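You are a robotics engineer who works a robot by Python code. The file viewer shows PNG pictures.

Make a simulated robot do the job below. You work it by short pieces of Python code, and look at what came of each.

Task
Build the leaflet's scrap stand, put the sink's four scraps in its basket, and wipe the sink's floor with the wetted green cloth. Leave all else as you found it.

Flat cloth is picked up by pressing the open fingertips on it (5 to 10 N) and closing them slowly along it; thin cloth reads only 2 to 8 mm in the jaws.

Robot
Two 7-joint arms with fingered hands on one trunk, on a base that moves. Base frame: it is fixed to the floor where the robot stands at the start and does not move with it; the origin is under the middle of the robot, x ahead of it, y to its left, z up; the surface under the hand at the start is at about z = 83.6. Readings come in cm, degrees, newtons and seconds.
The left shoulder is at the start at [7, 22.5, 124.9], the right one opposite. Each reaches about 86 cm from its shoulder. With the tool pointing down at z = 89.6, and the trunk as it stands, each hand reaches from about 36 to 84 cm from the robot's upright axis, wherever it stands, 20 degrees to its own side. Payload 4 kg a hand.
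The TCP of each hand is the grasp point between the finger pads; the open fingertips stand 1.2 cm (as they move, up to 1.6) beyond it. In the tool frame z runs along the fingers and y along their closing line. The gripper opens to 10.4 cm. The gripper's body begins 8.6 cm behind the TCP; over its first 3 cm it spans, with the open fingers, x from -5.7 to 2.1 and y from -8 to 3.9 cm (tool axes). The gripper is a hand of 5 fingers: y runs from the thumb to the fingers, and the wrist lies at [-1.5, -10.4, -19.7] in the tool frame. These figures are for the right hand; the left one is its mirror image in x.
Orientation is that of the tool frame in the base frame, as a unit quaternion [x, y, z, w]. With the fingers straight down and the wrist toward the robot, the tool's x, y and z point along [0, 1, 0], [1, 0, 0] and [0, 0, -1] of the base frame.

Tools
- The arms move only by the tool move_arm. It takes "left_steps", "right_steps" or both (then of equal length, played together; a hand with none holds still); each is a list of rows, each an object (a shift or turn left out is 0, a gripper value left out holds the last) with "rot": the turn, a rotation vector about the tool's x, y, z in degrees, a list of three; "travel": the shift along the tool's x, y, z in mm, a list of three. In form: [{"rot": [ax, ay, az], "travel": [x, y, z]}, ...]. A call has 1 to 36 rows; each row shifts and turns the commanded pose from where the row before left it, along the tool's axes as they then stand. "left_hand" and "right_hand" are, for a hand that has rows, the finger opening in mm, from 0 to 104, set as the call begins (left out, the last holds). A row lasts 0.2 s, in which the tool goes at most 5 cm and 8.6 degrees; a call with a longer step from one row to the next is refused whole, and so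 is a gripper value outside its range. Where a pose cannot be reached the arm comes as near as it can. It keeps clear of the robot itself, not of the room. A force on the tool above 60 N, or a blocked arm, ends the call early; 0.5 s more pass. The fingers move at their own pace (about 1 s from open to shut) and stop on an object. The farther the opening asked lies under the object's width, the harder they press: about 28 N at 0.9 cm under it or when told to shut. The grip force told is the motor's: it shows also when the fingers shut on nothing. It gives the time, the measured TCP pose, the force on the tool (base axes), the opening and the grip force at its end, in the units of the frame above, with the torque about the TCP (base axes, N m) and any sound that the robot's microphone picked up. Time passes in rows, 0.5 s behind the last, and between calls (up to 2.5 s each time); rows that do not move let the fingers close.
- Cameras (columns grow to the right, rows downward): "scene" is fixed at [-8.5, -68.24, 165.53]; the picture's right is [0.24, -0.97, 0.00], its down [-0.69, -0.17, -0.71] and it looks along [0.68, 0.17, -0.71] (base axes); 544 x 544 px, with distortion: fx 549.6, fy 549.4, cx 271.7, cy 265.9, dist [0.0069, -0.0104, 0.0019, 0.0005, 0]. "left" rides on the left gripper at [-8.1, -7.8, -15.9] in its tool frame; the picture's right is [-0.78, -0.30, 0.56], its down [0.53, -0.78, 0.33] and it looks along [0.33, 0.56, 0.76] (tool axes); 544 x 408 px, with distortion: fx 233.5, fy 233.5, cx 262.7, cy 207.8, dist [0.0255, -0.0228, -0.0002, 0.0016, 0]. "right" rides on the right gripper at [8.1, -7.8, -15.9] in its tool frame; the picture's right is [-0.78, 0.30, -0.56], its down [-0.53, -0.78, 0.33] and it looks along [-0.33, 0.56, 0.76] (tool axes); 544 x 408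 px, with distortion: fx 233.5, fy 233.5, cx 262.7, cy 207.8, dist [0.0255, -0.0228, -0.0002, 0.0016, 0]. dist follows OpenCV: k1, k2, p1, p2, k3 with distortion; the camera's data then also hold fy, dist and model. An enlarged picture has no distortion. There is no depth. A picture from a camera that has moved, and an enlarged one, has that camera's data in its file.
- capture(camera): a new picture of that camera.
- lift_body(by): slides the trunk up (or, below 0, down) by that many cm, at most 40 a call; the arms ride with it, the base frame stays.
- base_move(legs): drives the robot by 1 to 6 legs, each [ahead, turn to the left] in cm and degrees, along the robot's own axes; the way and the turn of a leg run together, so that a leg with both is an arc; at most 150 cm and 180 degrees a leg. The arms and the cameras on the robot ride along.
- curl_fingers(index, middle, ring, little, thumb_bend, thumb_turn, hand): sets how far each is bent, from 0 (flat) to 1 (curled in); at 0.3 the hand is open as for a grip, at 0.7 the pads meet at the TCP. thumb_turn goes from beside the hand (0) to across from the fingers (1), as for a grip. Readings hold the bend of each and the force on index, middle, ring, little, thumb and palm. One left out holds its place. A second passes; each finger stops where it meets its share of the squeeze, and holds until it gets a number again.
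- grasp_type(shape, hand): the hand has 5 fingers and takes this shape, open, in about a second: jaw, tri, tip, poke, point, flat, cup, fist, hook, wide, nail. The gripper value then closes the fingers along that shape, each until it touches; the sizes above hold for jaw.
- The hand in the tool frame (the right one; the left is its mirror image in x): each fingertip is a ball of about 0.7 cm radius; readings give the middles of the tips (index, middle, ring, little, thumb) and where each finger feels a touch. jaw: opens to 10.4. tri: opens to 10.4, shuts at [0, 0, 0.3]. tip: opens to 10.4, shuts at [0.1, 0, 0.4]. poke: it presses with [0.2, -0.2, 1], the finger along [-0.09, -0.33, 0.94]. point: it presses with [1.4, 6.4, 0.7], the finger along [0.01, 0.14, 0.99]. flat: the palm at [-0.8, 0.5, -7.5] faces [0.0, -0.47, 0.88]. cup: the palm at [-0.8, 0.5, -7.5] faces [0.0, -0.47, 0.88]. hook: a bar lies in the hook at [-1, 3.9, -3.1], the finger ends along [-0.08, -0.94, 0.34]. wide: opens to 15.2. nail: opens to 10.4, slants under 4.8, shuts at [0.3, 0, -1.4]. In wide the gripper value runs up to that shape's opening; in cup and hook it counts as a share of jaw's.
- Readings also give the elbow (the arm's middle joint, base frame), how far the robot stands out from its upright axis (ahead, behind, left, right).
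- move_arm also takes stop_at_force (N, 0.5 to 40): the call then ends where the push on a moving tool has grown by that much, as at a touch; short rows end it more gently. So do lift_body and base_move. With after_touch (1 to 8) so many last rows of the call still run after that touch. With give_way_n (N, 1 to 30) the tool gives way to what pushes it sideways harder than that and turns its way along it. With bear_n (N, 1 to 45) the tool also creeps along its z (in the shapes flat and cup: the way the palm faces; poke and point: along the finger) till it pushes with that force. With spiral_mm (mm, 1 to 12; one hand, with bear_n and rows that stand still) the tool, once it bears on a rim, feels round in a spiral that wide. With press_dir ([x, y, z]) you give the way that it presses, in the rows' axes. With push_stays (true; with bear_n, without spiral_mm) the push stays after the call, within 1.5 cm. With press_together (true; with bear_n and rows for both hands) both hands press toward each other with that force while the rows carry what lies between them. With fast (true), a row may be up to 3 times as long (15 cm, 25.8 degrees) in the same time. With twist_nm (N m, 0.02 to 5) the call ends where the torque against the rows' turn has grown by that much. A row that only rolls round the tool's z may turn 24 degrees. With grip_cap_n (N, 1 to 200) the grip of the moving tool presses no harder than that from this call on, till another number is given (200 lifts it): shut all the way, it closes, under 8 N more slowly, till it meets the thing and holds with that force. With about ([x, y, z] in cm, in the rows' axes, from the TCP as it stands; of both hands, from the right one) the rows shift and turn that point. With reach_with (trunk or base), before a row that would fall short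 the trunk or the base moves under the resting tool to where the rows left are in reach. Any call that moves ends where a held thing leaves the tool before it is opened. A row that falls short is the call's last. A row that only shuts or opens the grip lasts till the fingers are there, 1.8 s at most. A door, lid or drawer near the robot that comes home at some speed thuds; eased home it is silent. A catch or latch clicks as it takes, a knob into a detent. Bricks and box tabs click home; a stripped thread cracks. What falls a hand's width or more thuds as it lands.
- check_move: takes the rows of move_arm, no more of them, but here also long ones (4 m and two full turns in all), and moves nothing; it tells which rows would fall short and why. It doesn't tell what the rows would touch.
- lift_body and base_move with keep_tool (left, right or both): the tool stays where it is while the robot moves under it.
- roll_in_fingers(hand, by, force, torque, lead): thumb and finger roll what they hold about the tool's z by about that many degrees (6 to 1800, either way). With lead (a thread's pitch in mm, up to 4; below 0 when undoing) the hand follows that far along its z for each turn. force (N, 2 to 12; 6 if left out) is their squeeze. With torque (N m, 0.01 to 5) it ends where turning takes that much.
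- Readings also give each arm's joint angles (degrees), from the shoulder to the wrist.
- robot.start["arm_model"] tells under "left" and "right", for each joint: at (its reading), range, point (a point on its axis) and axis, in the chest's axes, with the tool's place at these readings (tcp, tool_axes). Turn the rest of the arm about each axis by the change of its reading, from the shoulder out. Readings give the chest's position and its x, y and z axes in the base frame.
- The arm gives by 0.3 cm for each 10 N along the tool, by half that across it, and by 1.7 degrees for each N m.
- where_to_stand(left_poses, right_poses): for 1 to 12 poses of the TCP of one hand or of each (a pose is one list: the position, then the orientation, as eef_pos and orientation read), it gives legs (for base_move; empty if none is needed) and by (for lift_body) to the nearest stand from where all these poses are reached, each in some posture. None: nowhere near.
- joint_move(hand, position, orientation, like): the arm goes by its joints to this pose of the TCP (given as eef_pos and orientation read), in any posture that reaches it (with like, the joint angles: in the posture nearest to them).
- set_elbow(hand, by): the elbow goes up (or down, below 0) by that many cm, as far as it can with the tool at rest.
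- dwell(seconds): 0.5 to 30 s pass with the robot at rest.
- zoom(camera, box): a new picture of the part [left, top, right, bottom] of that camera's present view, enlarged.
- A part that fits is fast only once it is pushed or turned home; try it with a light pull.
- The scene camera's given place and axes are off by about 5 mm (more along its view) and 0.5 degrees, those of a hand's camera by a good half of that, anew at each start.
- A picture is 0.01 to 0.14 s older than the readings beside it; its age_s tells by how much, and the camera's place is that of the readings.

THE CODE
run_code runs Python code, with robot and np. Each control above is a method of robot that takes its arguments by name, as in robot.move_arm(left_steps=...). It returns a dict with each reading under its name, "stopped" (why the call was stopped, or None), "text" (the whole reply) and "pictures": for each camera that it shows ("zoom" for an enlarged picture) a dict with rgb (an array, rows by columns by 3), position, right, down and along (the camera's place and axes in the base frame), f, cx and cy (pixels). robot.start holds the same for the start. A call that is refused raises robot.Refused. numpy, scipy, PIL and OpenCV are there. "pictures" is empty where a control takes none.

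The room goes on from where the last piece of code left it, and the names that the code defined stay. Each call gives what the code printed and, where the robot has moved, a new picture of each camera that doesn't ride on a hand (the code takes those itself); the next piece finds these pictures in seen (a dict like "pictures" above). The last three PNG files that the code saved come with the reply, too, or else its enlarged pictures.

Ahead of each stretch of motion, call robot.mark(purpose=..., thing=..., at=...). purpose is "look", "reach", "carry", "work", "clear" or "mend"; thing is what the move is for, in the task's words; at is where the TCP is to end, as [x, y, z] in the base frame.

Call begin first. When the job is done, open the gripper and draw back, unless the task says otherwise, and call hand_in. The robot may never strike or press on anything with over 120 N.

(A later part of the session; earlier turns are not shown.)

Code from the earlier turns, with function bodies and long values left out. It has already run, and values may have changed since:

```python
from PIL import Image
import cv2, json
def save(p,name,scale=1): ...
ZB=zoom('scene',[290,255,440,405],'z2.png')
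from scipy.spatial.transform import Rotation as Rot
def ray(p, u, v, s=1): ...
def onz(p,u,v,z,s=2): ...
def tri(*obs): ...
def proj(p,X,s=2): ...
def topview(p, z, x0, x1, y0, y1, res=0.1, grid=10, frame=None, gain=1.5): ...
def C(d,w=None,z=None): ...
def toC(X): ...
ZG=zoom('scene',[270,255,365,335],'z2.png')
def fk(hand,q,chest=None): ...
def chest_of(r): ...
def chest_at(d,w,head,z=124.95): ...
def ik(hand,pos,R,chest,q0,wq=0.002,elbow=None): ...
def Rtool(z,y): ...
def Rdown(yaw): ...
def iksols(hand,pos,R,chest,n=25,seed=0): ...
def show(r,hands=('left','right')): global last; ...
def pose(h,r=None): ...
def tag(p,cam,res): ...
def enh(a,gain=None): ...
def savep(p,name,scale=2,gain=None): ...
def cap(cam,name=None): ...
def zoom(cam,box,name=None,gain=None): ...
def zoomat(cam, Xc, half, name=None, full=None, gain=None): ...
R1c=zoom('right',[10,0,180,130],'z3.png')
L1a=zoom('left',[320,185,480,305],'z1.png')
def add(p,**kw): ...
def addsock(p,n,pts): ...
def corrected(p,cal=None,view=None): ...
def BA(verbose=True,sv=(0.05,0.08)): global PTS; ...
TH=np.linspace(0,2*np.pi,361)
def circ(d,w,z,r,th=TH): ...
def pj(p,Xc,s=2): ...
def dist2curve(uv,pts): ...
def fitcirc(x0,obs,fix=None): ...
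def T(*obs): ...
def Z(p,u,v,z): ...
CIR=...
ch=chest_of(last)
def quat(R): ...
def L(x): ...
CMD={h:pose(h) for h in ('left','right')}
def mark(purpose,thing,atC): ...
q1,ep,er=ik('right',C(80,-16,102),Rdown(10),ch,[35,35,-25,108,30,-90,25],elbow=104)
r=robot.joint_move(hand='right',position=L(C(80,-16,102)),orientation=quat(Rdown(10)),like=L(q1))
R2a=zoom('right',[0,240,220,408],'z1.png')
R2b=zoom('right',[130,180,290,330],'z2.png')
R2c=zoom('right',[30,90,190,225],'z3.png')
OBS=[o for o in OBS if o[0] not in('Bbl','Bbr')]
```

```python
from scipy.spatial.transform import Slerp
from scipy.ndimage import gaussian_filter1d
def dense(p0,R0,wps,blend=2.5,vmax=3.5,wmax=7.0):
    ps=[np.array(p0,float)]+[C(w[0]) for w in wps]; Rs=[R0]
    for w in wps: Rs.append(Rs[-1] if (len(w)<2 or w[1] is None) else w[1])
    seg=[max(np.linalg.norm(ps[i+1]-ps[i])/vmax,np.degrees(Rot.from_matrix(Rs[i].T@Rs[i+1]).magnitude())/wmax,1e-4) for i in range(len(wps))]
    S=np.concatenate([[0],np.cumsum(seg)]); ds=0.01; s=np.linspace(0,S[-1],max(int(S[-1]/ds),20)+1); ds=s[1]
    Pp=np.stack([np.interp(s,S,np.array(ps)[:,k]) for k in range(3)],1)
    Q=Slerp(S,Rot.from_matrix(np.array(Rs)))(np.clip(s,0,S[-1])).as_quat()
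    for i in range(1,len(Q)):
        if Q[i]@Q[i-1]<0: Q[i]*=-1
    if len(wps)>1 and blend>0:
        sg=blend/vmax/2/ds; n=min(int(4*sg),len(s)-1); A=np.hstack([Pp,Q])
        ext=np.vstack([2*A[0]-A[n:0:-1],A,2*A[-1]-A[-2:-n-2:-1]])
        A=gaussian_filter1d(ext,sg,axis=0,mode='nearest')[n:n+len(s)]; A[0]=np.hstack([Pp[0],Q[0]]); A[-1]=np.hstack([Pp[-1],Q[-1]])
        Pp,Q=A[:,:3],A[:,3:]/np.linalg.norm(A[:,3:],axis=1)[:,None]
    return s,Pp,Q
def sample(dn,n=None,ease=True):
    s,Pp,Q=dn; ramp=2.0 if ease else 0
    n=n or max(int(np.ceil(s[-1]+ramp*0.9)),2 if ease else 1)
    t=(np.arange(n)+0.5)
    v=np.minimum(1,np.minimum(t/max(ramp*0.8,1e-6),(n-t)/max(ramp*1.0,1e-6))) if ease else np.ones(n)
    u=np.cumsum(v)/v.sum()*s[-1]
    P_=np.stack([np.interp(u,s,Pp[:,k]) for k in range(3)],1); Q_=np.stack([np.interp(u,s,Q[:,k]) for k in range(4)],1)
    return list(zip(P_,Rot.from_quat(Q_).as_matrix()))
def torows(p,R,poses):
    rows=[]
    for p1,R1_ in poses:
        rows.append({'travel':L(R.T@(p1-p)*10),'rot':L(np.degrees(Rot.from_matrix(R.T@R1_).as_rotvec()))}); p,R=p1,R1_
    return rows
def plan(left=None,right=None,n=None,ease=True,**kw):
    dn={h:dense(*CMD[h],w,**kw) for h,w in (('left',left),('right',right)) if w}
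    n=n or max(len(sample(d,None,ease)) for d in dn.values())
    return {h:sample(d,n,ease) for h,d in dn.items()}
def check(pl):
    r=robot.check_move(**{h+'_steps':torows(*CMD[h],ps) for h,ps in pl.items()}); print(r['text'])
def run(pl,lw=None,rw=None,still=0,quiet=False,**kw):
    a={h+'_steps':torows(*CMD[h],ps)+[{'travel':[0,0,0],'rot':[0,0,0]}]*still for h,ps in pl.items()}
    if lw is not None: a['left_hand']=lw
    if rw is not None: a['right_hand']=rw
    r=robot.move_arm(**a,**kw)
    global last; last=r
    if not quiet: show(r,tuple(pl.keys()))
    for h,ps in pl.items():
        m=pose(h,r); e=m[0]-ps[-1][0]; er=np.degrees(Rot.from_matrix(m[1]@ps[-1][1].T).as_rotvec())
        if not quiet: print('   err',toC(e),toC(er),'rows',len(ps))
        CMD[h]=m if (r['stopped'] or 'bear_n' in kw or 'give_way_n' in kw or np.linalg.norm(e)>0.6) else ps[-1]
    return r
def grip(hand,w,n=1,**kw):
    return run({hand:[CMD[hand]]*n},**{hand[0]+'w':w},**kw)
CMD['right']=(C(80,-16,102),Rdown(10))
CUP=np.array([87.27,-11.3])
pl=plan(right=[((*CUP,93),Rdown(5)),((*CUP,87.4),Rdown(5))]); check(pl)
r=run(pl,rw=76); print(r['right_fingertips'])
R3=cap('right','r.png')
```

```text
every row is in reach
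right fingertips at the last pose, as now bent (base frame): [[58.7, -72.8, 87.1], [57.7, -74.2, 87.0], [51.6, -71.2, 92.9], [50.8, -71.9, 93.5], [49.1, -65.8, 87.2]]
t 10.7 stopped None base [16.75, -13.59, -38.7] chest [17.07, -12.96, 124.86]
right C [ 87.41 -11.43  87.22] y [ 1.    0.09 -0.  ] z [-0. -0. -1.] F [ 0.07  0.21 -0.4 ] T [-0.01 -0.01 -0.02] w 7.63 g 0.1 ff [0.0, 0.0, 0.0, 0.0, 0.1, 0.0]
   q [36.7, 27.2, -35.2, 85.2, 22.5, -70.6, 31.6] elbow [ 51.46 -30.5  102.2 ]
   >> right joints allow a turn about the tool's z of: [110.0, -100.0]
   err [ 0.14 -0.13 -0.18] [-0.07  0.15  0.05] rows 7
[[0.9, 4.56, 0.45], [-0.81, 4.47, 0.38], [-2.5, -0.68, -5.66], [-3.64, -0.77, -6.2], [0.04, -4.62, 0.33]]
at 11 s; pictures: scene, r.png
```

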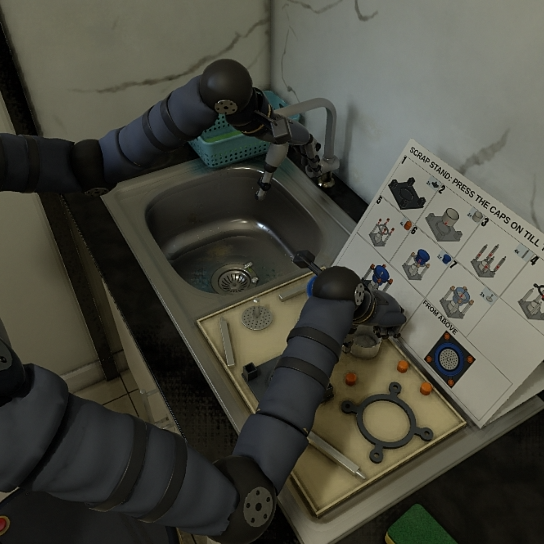

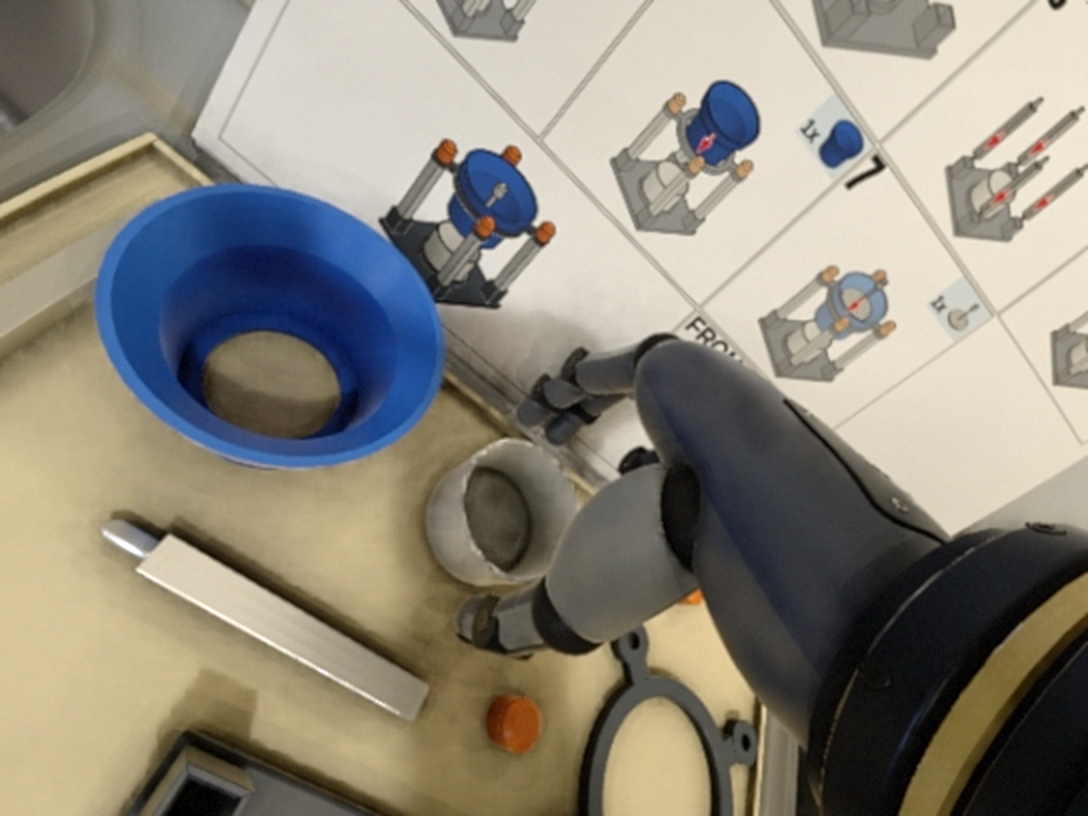

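```python
def overlay(p,name,curves=(),pts=(),gain=None):
    im=Image.fromarray(enh(p['rgb'],gain)); im=np.array(im.resize((im.width*2,im.height*2),Image.LANCZOS))
    for c in curves:
        uv=pj(p,c); cv2.polylines(im,[np.round(uv*16).astype(np.int32)],False,(255,0,0),1,cv2.LINE_AA,4)
    for x in pts:
        uv=pj(p,x)[0]; cv2.circle(im,tuple(int(round(a*16)) for a in uv),40,(0,255,0),-1,cv2.LINE_AA,4)
    Image.fromarray(im).save(name)
def tips(h,r=None):
    r=r or last; t,R=pose(h,r); return toC(t+np.array(r[h+'_fingertips'])@R.T)
def ball(p,Xc,r=0.7):
    o=toC(corrected(p)['position']); v=Xc-o; v/=np.linalg.norm(v); a=np.cross(v,[0.3,0.2,1]); a/=np.linalg.norm(a); b=np.cross(v,a)
    return Xc+r*(np.outer(np.cos(TH),a)+np.outer(np.sin(TH),b))
R3a=zoom('right',[195,180,395,385])
tp=tips('right')
overlay(R3a,'z1.png',[ball(R3a,tp[i]) for i in (0,1,4)]+[circ(87.29,-11.3,87.71,2.87)],[PTS['cap2'],PTS['h2'],PTS['h3']])
R3b=zoom('right',[40,240,230,400]); overlay(R3b,'z2.png',[],[])
R3c=zoom('right',[50,30,170,120]); overlay(R3c,'z3.png',[],[])
```

```text
at 11 s; pictures: z1.png, z2.png, z3.png
```

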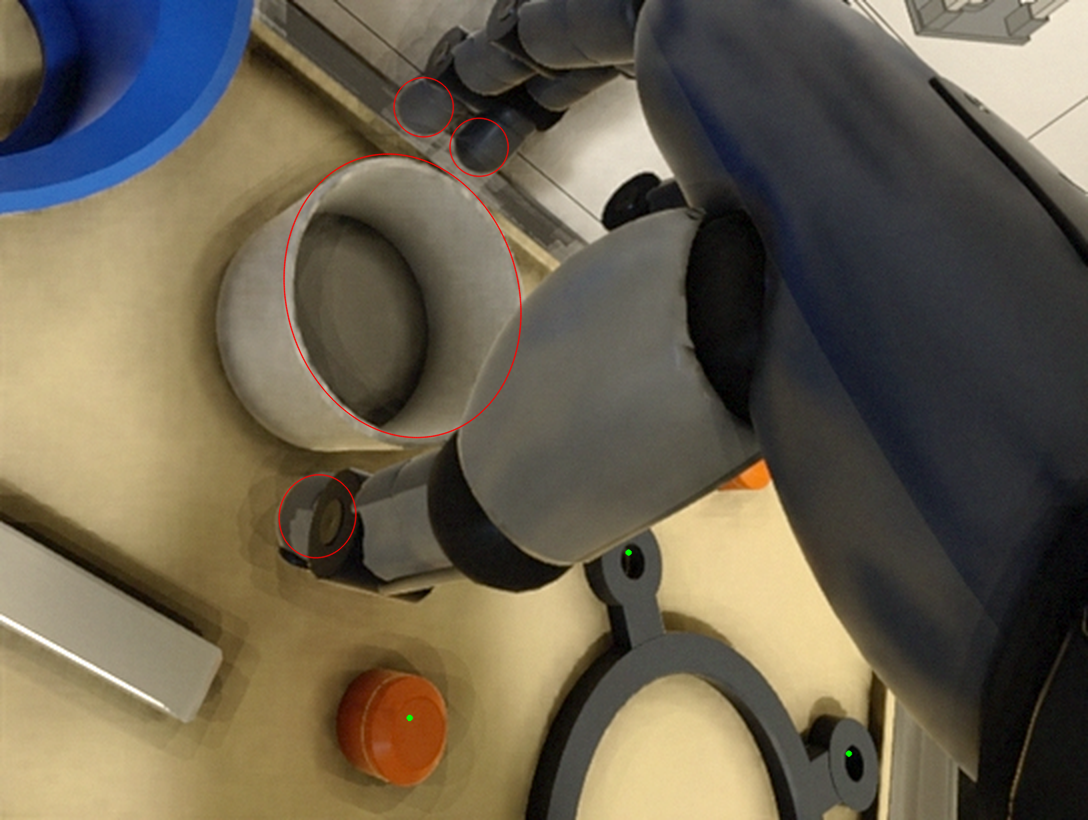

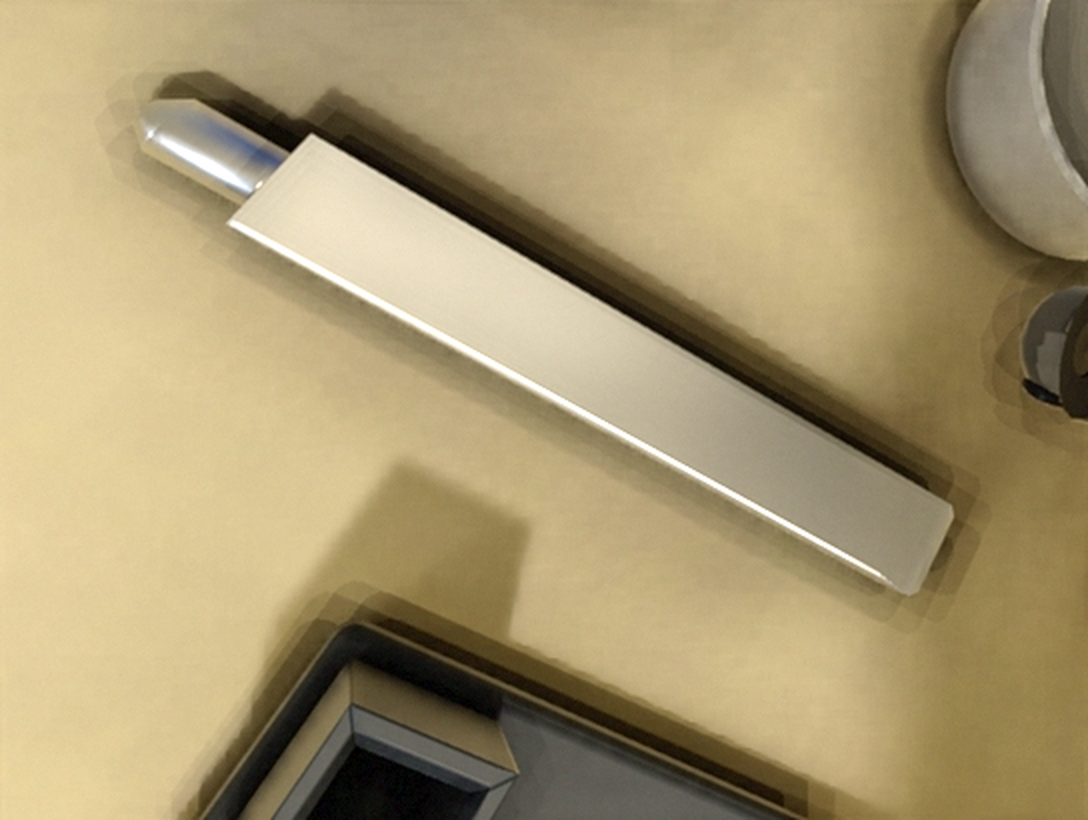

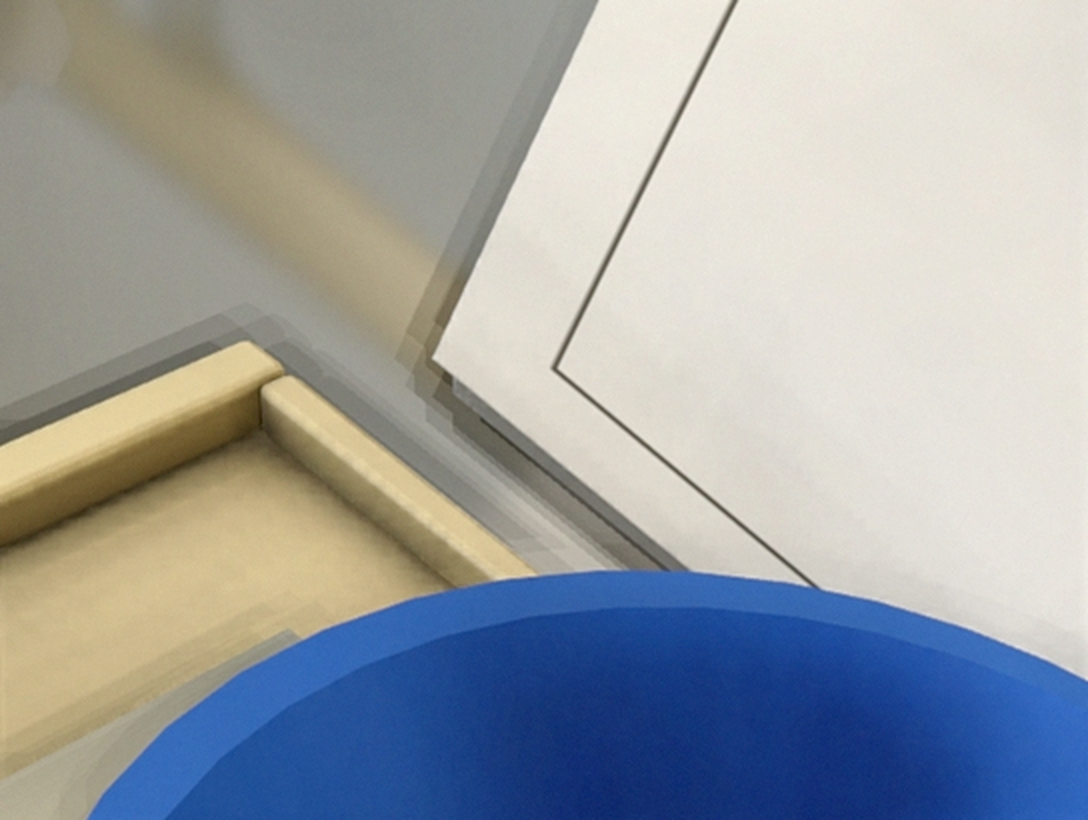

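```python
add(R3a,h2=(632,562),h3=(854,763),cap2=(413,727))
add(R3b,Csf=(312,134),Csn=(228,223),sFL2=(352,705),sFL3=(519,774))
add(R3c,lfBL=(555,369),trayFL=(246,339),Bsl=(286,628))
BA(False)
CIR['cup'][1].append((R3a,[(289,290),(390,157),(420,439),(330,398)]))
for k in ('cup','seatout','seatin'): print(k,*fitcirc(*CIR[k]))
def sock(n): return np.mean([PTS['s'+n+str(i)] for i in (1,2,3,4)],0)
print([sock(n) for n in ('NL','FL','FR','NR')],np.mean([sock(n) for n in ('NL','FL','FR','NR')],0))
r=grip('right',40,grip_cap_n=12); print(r['right_fingertips'],tips('right'))
```

```text
rms px 1.5218978242535688
  big ('sFL1', 'scene', array([ 2.23, -3.77]))
  big ('sNR3', 'right4.0', array([-3.52, -1.94]))
  big ('sFR2', 'right8.9', array([ 4.32, -0.54]))
  big ('cap3', 'right8.9', array([2.8, 3.9]))
scene [-0.15  0.39 -0.39  0.01 -0.15 -0.49] sd [0.18 0.21 0.19 0.1  0.11 0.12]
left [ 0.09 -0.06  0.42 -0.17 -0.13 -0.07] sd [0.16 0.14 0.22 0.15 0.2  0.12]
right [ 0.07 -0.15 -0.36  0.18 -0.07 -0.08] sd [0.14 0.12 0.19 0.11 0.09 0.1 ]
pt sd [0.12 0.11 0.24]
cup [ 87.09 -11.29  87.93   2.87] 5.381170459094017
seatout [ 70.67 -11.42  85.65   3.27] 1.3715381265657145
seatin [ 70.66 -11.39  85.58   2.82] 2.237695650262143
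[array([66.09, -6.79, 87.35]), array([75.28, -6.86, 87.32]), array([ 75.22, -16.06,  87.24]), array([ 66.01, -16.01,  87.28])] [ 70.65 -11.43  87.3 ]
t 12.0 stopped None base [16.75, -13.59, -38.7] chest [17.06, -12.96, 124.86]
right C [ 87.43 -11.43  87.18] y [ 1.    0.09 -0.  ] z [-0. -0. -1.] F [-0.07  0.07 -0.3 ] T [0. 0. 0.] w 4.89 g 12.0 ff [5.3, 5.7, 0.0, 0.0, 11.1, 0.1]
   q [36.6, 27.2, -35.2, 85.1, 22.4, -70.5, 31.6] elbow [ 51.46 -30.5  102.2 ]
   >> right_touch: [[0.79, 2.78, 0.41], [-0.82, 2.67, 0.45], -, -, [0.08, -2.86, 0.29]]
   >> right joints allow a turn about the tool's z of: [110.0, -100.0]
   err [ 0.16 -0.13 -0.22] [-0.07  0.15  0.05] rows 1
[[0.87, 3.18, 0.32], [-0.85, 3.21, 0.43], [-2.59, -0.66, -6.11], [-3.57, -0.75, -6.68], [-0.01, -3.29, 0.34]] [[ 90.52 -10.28  86.85]
 [ 90.7  -11.99  86.74]
 [ 87.01 -14.06  93.29]
 [ 87.01 -15.04  93.87]
 [ 84.15 -11.73  86.85]]
at 12 s; pictures: scene
```

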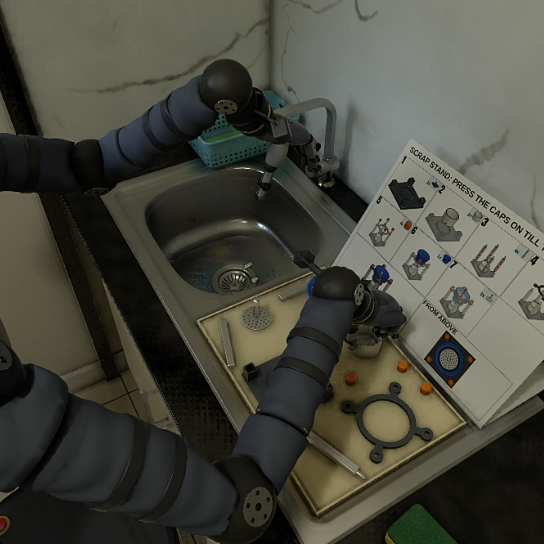

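```python
mark('carry','cup',(70.65,-11.43,87.8))
CMD['right']=pose('right')
BC=np.array([70.65,-11.43])
r=run(plan(right=[((87.2,-11.43,91.5),Rdown(5)),((*BC,91.5),Rdown(5)),((*BC,89.2),Rdown(5))]))
R4a=zoom('right',[170,190,340,350])
t,R=pose('right'); tc=toC(t)
overlay(R4a,'z1.png',[circ(*BC,85.62,3.28),circ(*BC,85.62,2.85)],[])
L2a=zoom('left',[424,250,544,400],'z2.png')
```

```text
t 14.1 stopped None base [16.75, -13.59, -38.7] chest [17.08, -13.07, 124.92]
right C [ 70.48 -11.16  89.35] y [1.   0.09 0.  ] z [ 0.  0. -1.] F [ 0.42 -0.42  0.2 ] T [0. 0. 0.] w 4.88 g 12.0 ff [5.4, 5.6, 0.1, 0.1, 11.3, 0.0]
   q [16.3, 38.2, -33.6, 123.6, 16.0, -84.5, 46.4] elbow [ 41.87 -36.91  99.91]
   >> right_touch: [[0.77, 2.68, 0.41], [-0.82, 2.7, 0.38], -, -, [0.1, -2.78, 0.29]]
   >> right joints allow a turn about the tool's z of: [70.0, -230.0]
   err [-0.17  0.27  0.15] [0.   0.   0.05] rows 9
at 14 s; pictures: scene, z1.png, z2.png
```

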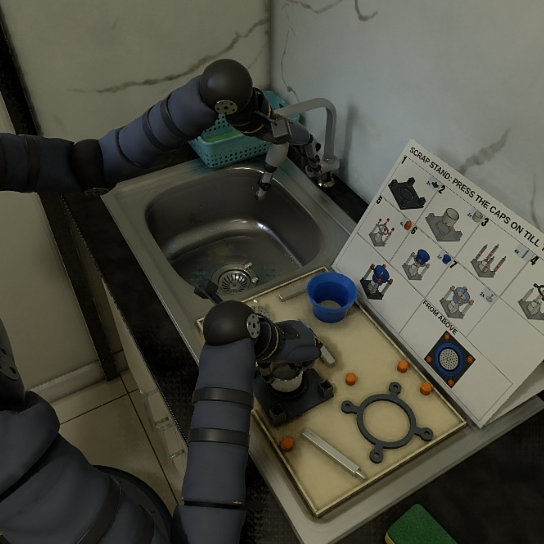

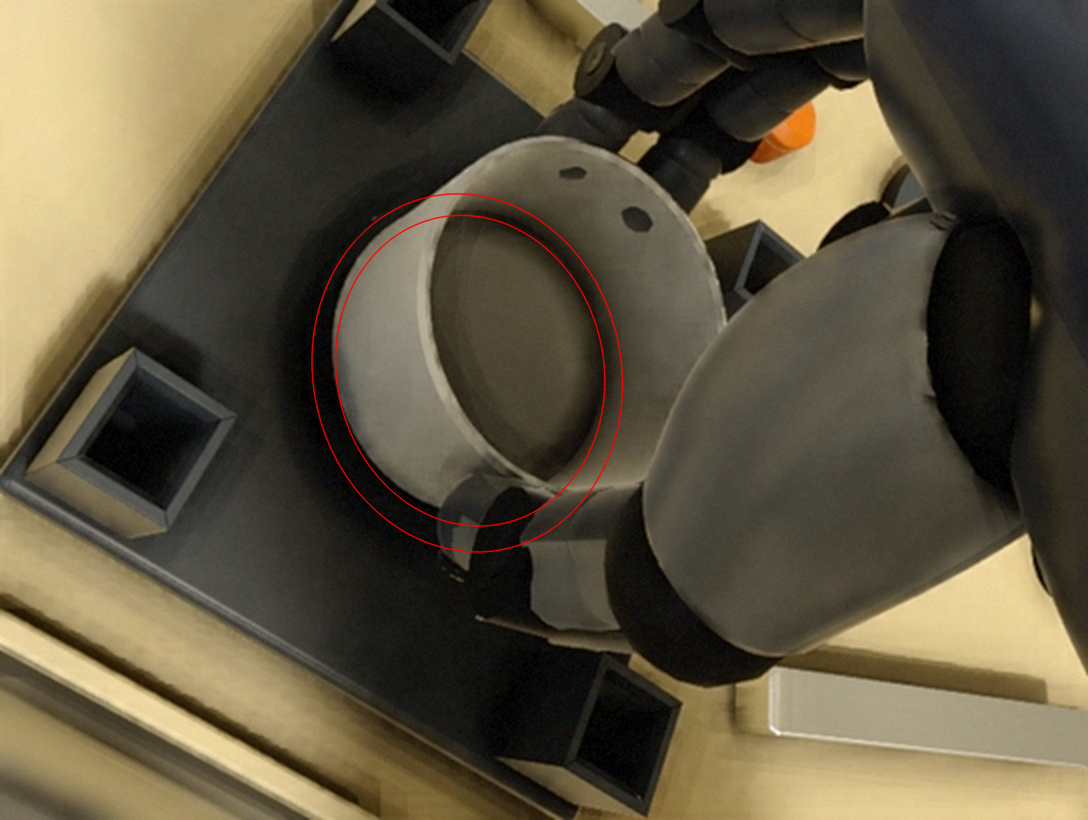

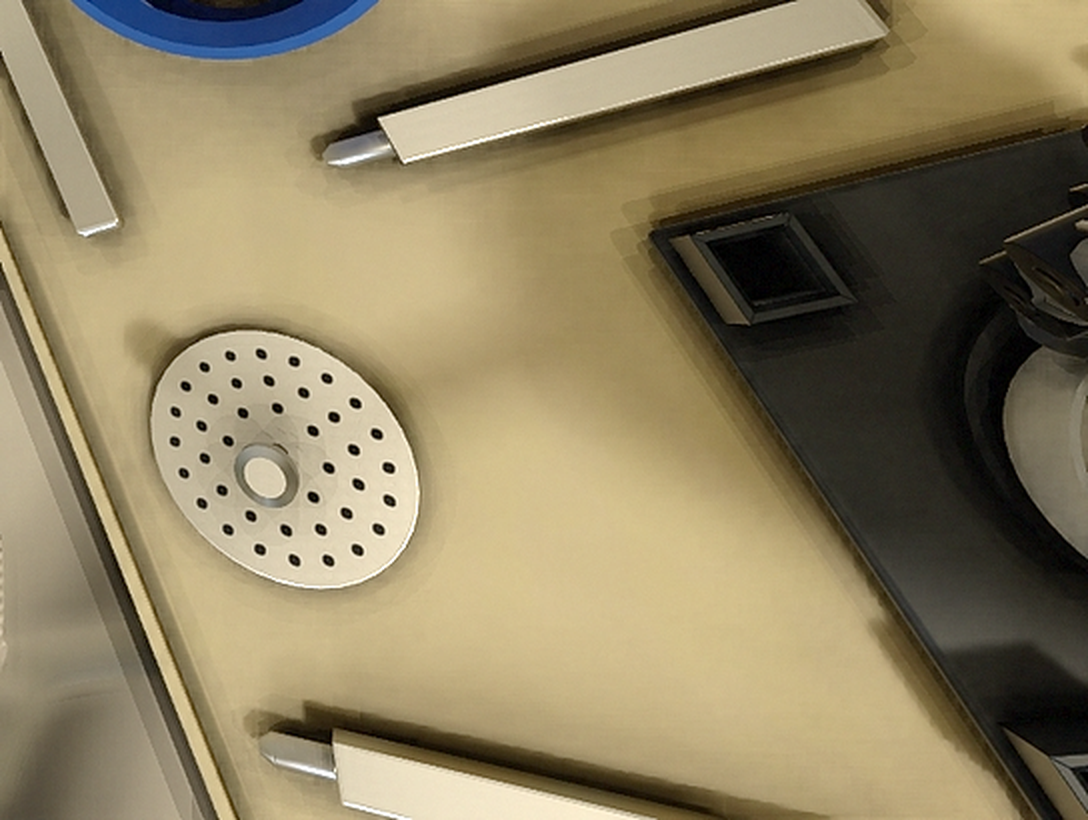

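```python
CMD['right']=(CMD['right'][0]+C(-0.16,0.13,0.22),CMD['right'][1])
addsock(R4a,'sNL',[(60,459),(134,348),(236,416),(166,531)])
addsock(R4a,'sNR',[(564,762),(608,655),(682,704),(646,816)])
add(R4a,sFR2=(760,221),sFL4=(452,64))
BA(False)
BC=np.mean([sock(n) for n in ('NL','FL','FR','NR')],0); print(BC)
S4=zoomat('scene',(70.6,-11.4,87),45)
c,e=fitcirc([70.5,-11.1,90.1,2.85],[(R4a,[(419,290),(550,136),(722,300),(468,427),(650,171),(455,186)])],{3:2.85}); print(c,e)
for k in ('cup','cupbot'): print(k,*fitcirc(*CIR[k]))
overlay(S4,'z1.png',[circ(*BC[:2],85.62,3.28),circ(*BC[:2],85.62,2.85),circ(c[0],c[1],c[2]-3.6,2.85)],[],gain=4)
print(toC(pose('right')[0]))
```

```text
rms px 1.6046524335315813
  big ('sNL1', 'scene', array([ 0.35, -3.52]))
  big ('sFL1', 'scene', array([ 2.32, -3.87]))
  big ('sNR3', 'right4.0', array([-3.78, -1.53]))
  big ('sFR2', 'right8.9', array([ 4.47, -0.38]))
  big ('cap3', 'right8.9', array([2.89, 3.85]))
  big ('sNL4', 'right14.1', array([ 1.8 , -3.82]))
scene [-0.15  0.4  -0.38  0.01 -0.11 -0.47] sd [0.18 0.21 0.2  0.1  0.11 0.12]
left [ 0.1  -0.11  0.46 -0.13 -0.12 -0.05] sd [0.16 0.14 0.22 0.15 0.19 0.12]
right [ 0.1  -0.16 -0.3   0.15 -0.07 -0.03] sd [0.14 0.11 0.19 0.11 0.09 0.1 ]
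pt sd [0.11 0.1  0.23]
[ 70.71 -11.44  87.26]
[ 70.53 -10.98  89.93   2.85] 2.6095636026987545
cup [ 87.16 -11.31  87.89   2.87] 5.351996489373353
cupbot [ 87.09 -11.3   84.58   2.75] 3.2258601804972606
[ 70.48 -11.16  89.35]
at 14 s; pictures: z1.png
```

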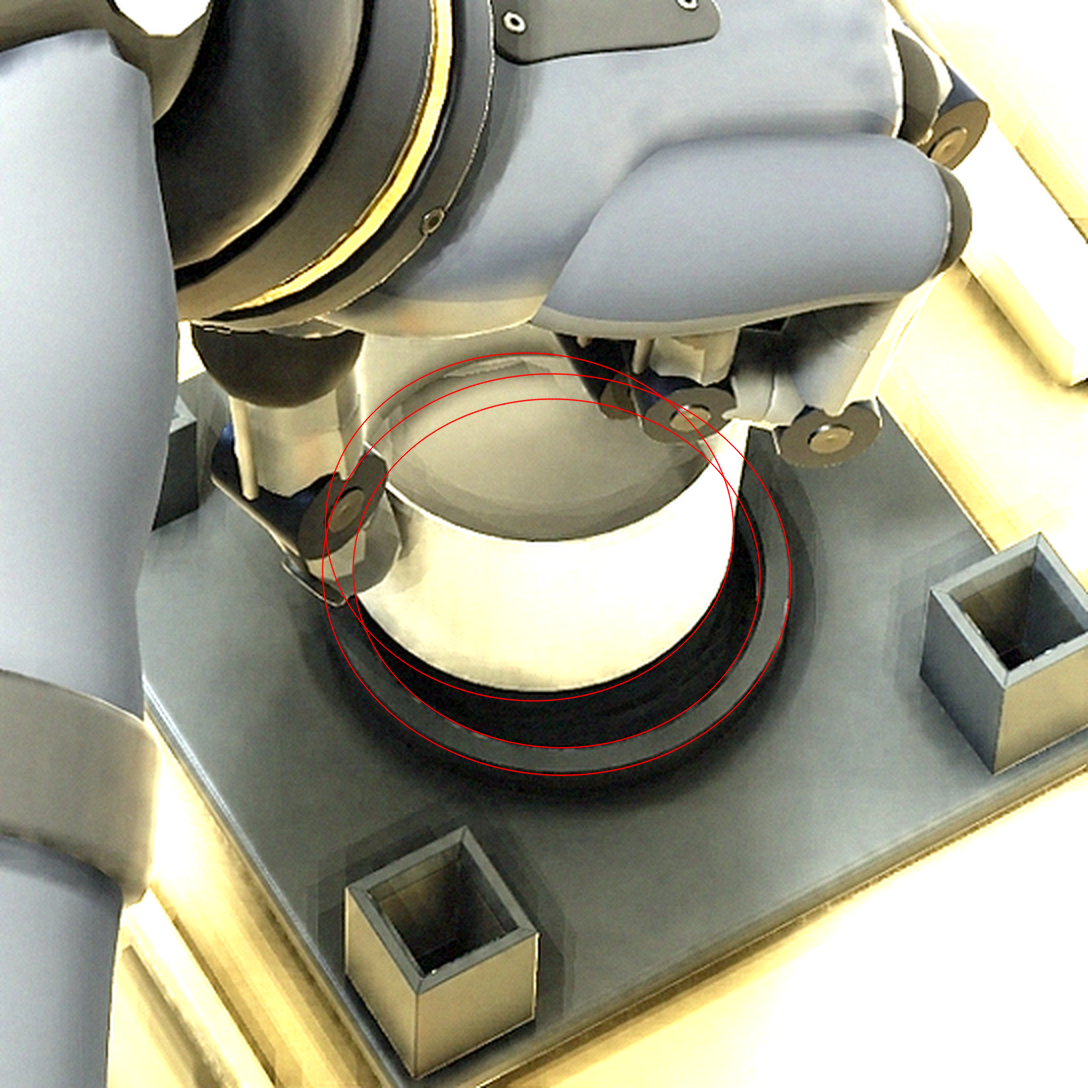

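```python
def cur(h): return toC(CMD[h][0])
def line(h,deltas,R=None):
    p,R0=CMD[h]; out=[]
    for d in deltas:
        p=p+C(d); out.append((p,R if R is not None else R0))
    return {h:out}
r=run(line('right',[(0.2,-0.4,-0.2),(0,0,-0.4),(0,0,-0.3),(0,0,-0.25),(0,0,-0.2),(0,0,-0.2),(0,0,-0.2),(0,0,-0.2),(0,0,-0.2)]),stop_at_force=3)
S4=zoomat('scene',(70.6,-11.4,87),45,'z1.png',gain=2.5)
```

```text
t 16.0 stopped stopped in row 7 (right hand): the force on the tool changed by as much as was asked; the commanded pose now lies on the row's line, as far along as the tool got base [16.75, -13.59, -38.7] chest [17.05, -13.04, 124.92]
right C [ 70.63 -11.66  88.  ] y [1.   0.09 0.  ] z [ 0.  0. -1.] F [-0.14  0.28  1.3 ] T [0.04 0.04 0.  ] w 4.84 g 12.3 ff [5.5, 6.5, 0.1, 0.1, 11.5, 0.0]
   q [15.0, 38.6, -33.5, 122.1, 15.5, -81.8, 46.1] elbow [ 41.43 -36.99  99.7 ]
   >> right_touch: [[0.86, 2.63, 0.42], [-0.68, 2.71, 0.43], -, -, [0.12, -2.81, 0.29]]
   >> right joints allow a turn about the tool's z of: [70.0, -230.0]
   >> stopped in row 7 (right hand): the force on the tool changed by as much as was asked; the commanded pose now lies on the row's line, as far along as the tool got
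   err [-0.06  0.04  0.73] [ 0.07 -0.15  0.05] rows 9
at 16 s; pictures: scene, z1.png
```

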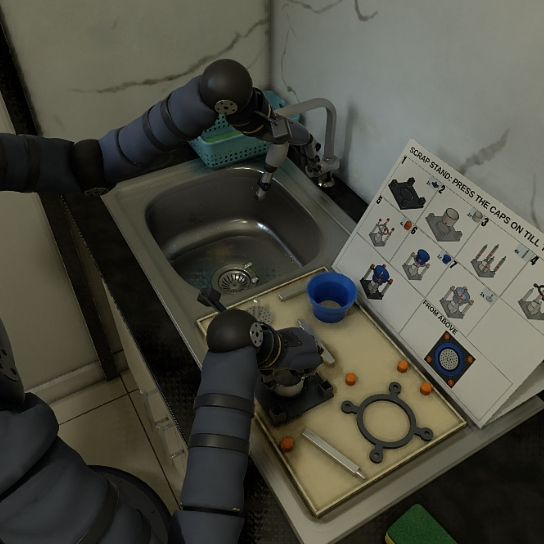

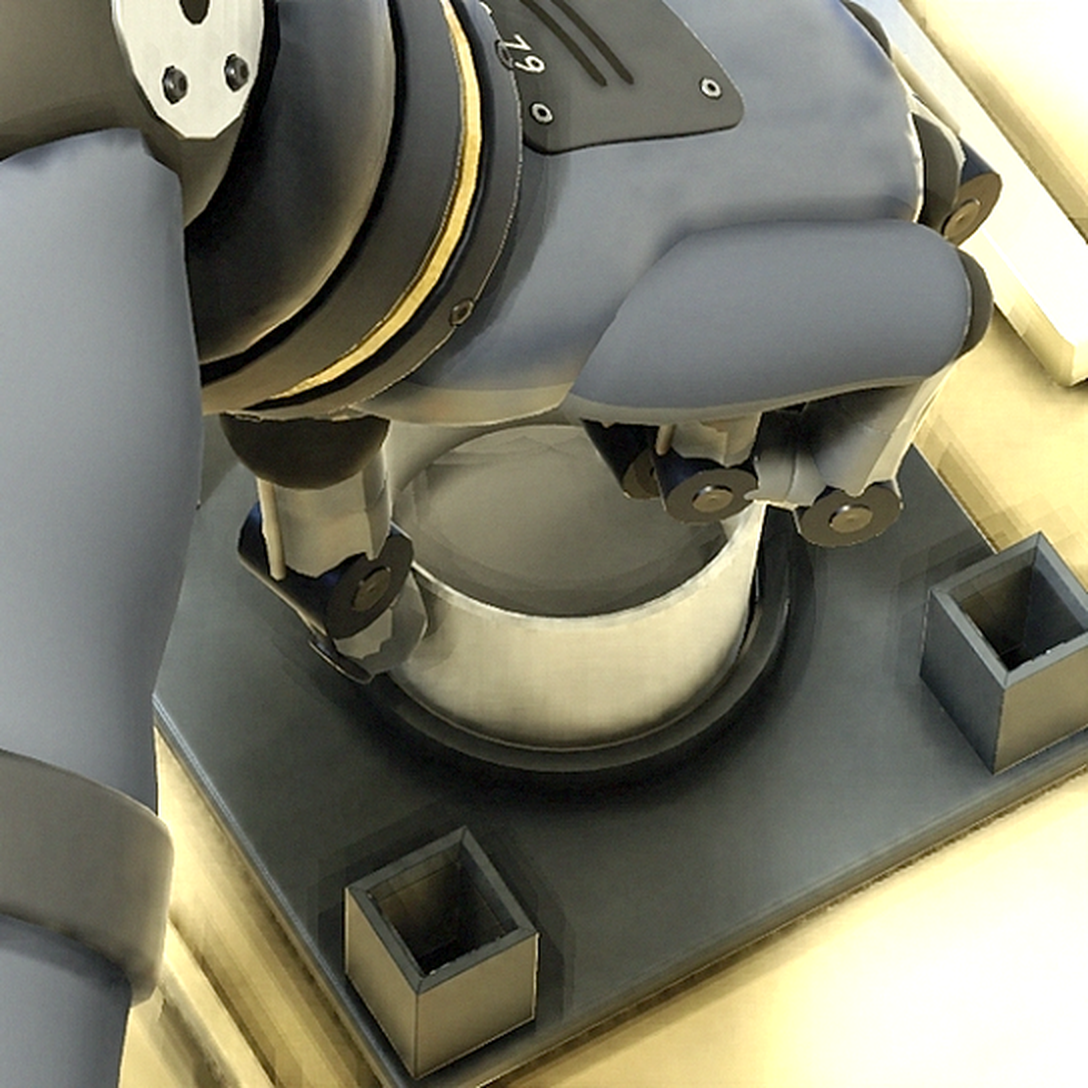

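```python
print('band',*fitcirc([86.85,-0.95,88,4.0],[(ZG,[(715,750),(600,725),(850,717)]),(R1c,[(515,444),(330,387)]),(R2c,[(780,608)])],{0:86.85,1:-0.95}))
for k in ('basket','baskbot'): print(k,*fitcirc(*CIR[k]))
mark('clear','cup',(70,-15,96))
r=grip('right',72,quiet=True)
CMD['left']=pose('left')
r=run(plan(right=[((70.65,-11.7,92),Rdown(5)),((70,-15,96.5),Rdown(0))]))
mark('reach','basket',(86.85,-0.95,89.4))
r=robot.grasp_type(shape='tri',hand='left'); last=r; print(r['left_fingertips'])
pl=plan(left=[((86.3,0.5,97),Rdown(-50))]); check(pl)
pl2=plan(left=[((86.3,0.5,97),Rdown(-50)),((86.85,-0.95,89.4),Rdown(-50))]); check(pl2)
```

```text
band [86.85 -0.95 88.46  4.3 ] 4.205189415266388
basket [86.83 -0.95 89.91  4.7 ] 0.9766975721606881
baskbot [86.79 -0.94 84.39  3.36] 3.736334251667242
t 19.0 stopped None base [16.75, -13.59, -38.7] chest [17.07, -13.04, 124.92]
right C [ 70.12 -15.2   96.55] y [ 1. -0.  0.] z [ 0.  0. -1.] F [0.   0.71 0.  ] T [0.04 0.01 0.01] w 7.32 g 0.1 ff [0.1, 0.0, 0.0, 0.0, 0.0, 0.0]
   q [20.1, 42.2, -25.1, 131.2, 24.4, -96.5, 48.0] elbow [ 43.56 -38.84 102.26]
   >> right joints allow a turn about the tool's z of: [30.0, -240.0]
   err [ 0.12 -0.2   0.05] [ 0.    0.   -0.23] rows 5
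[[-0.91, 5.81, 0.28], [0.85, 5.87, 0.43], [2.55, -0.64, -5.01], [3.68, -1.0, -5.42], [0.03, -5.91, 0.15]]
every row is in reach
left fingertips at the last pose, as now bent (base frame): [[60.0, -66.3, 96.7], [61.8, -66.5, 96.6], [64.0, -60.1, 102.0], [65.2, -59.9, 102.5], [61.9, -54.7, 96.8]]
every row is in reach
left fingertips at the last pose, as now bent (base frame): [[59.4, -67.7, 89.1], [61.1, -68.0, 89.0], [63.3, -61.5, 94.4], [64.5, -61.3, 94.9], [61.3, -56.1, 89.2]]
at 20 s; pictures: scene
```

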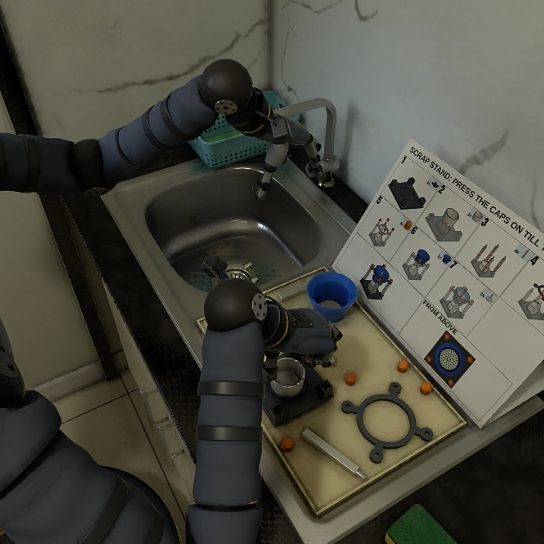

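```python
r=run(plan(left=[((86.3,0,99),Rdown(-45)),((86.83,-0.95,94),Rdown(-50))]),lw=104)
L3=cap('left'); tp=tips('left')
overlay(L3,'l.png',[ball(L3,tp[i]) for i in (0,1,4)]+[circ(86.83,-0.95,89.91,4.7)],[PTS[k] for k in PTS])
L3a=zoom('left',[250,100,450,300],'z1.png')
L3b=zoom('left',[380,90,544,260],'z2.png')
```

```text
t 22.6 stopped None base [16.75, -13.59, -38.7] chest [17.02, -13.01, 124.83]
left C [86.78 -0.77 94.07] y [ 0.65 -0.76 -0.  ] z [ 0.  0. -1.] F [-0.57  0.14  0.3 ] T [-0.04  0.04  0.01] w 10.21 g 0.0 ff [0.0, 0.0, 0.1, 0.0, 0.0, 0.1]
   q [65.6, -2.3, -61.5, 51.5, 60.2, -59.1, -12.3] elbow [ 56.18  26.72 112.22]
   >> left joints allow a turn about the tool's z of: [30.0, -80.0]
   err [-0.05  0.18  0.07] [ 0.08 -0.08  0.19] rows 11
at 23 s; pictures: scene, l.png, z1.png, z2.png
```

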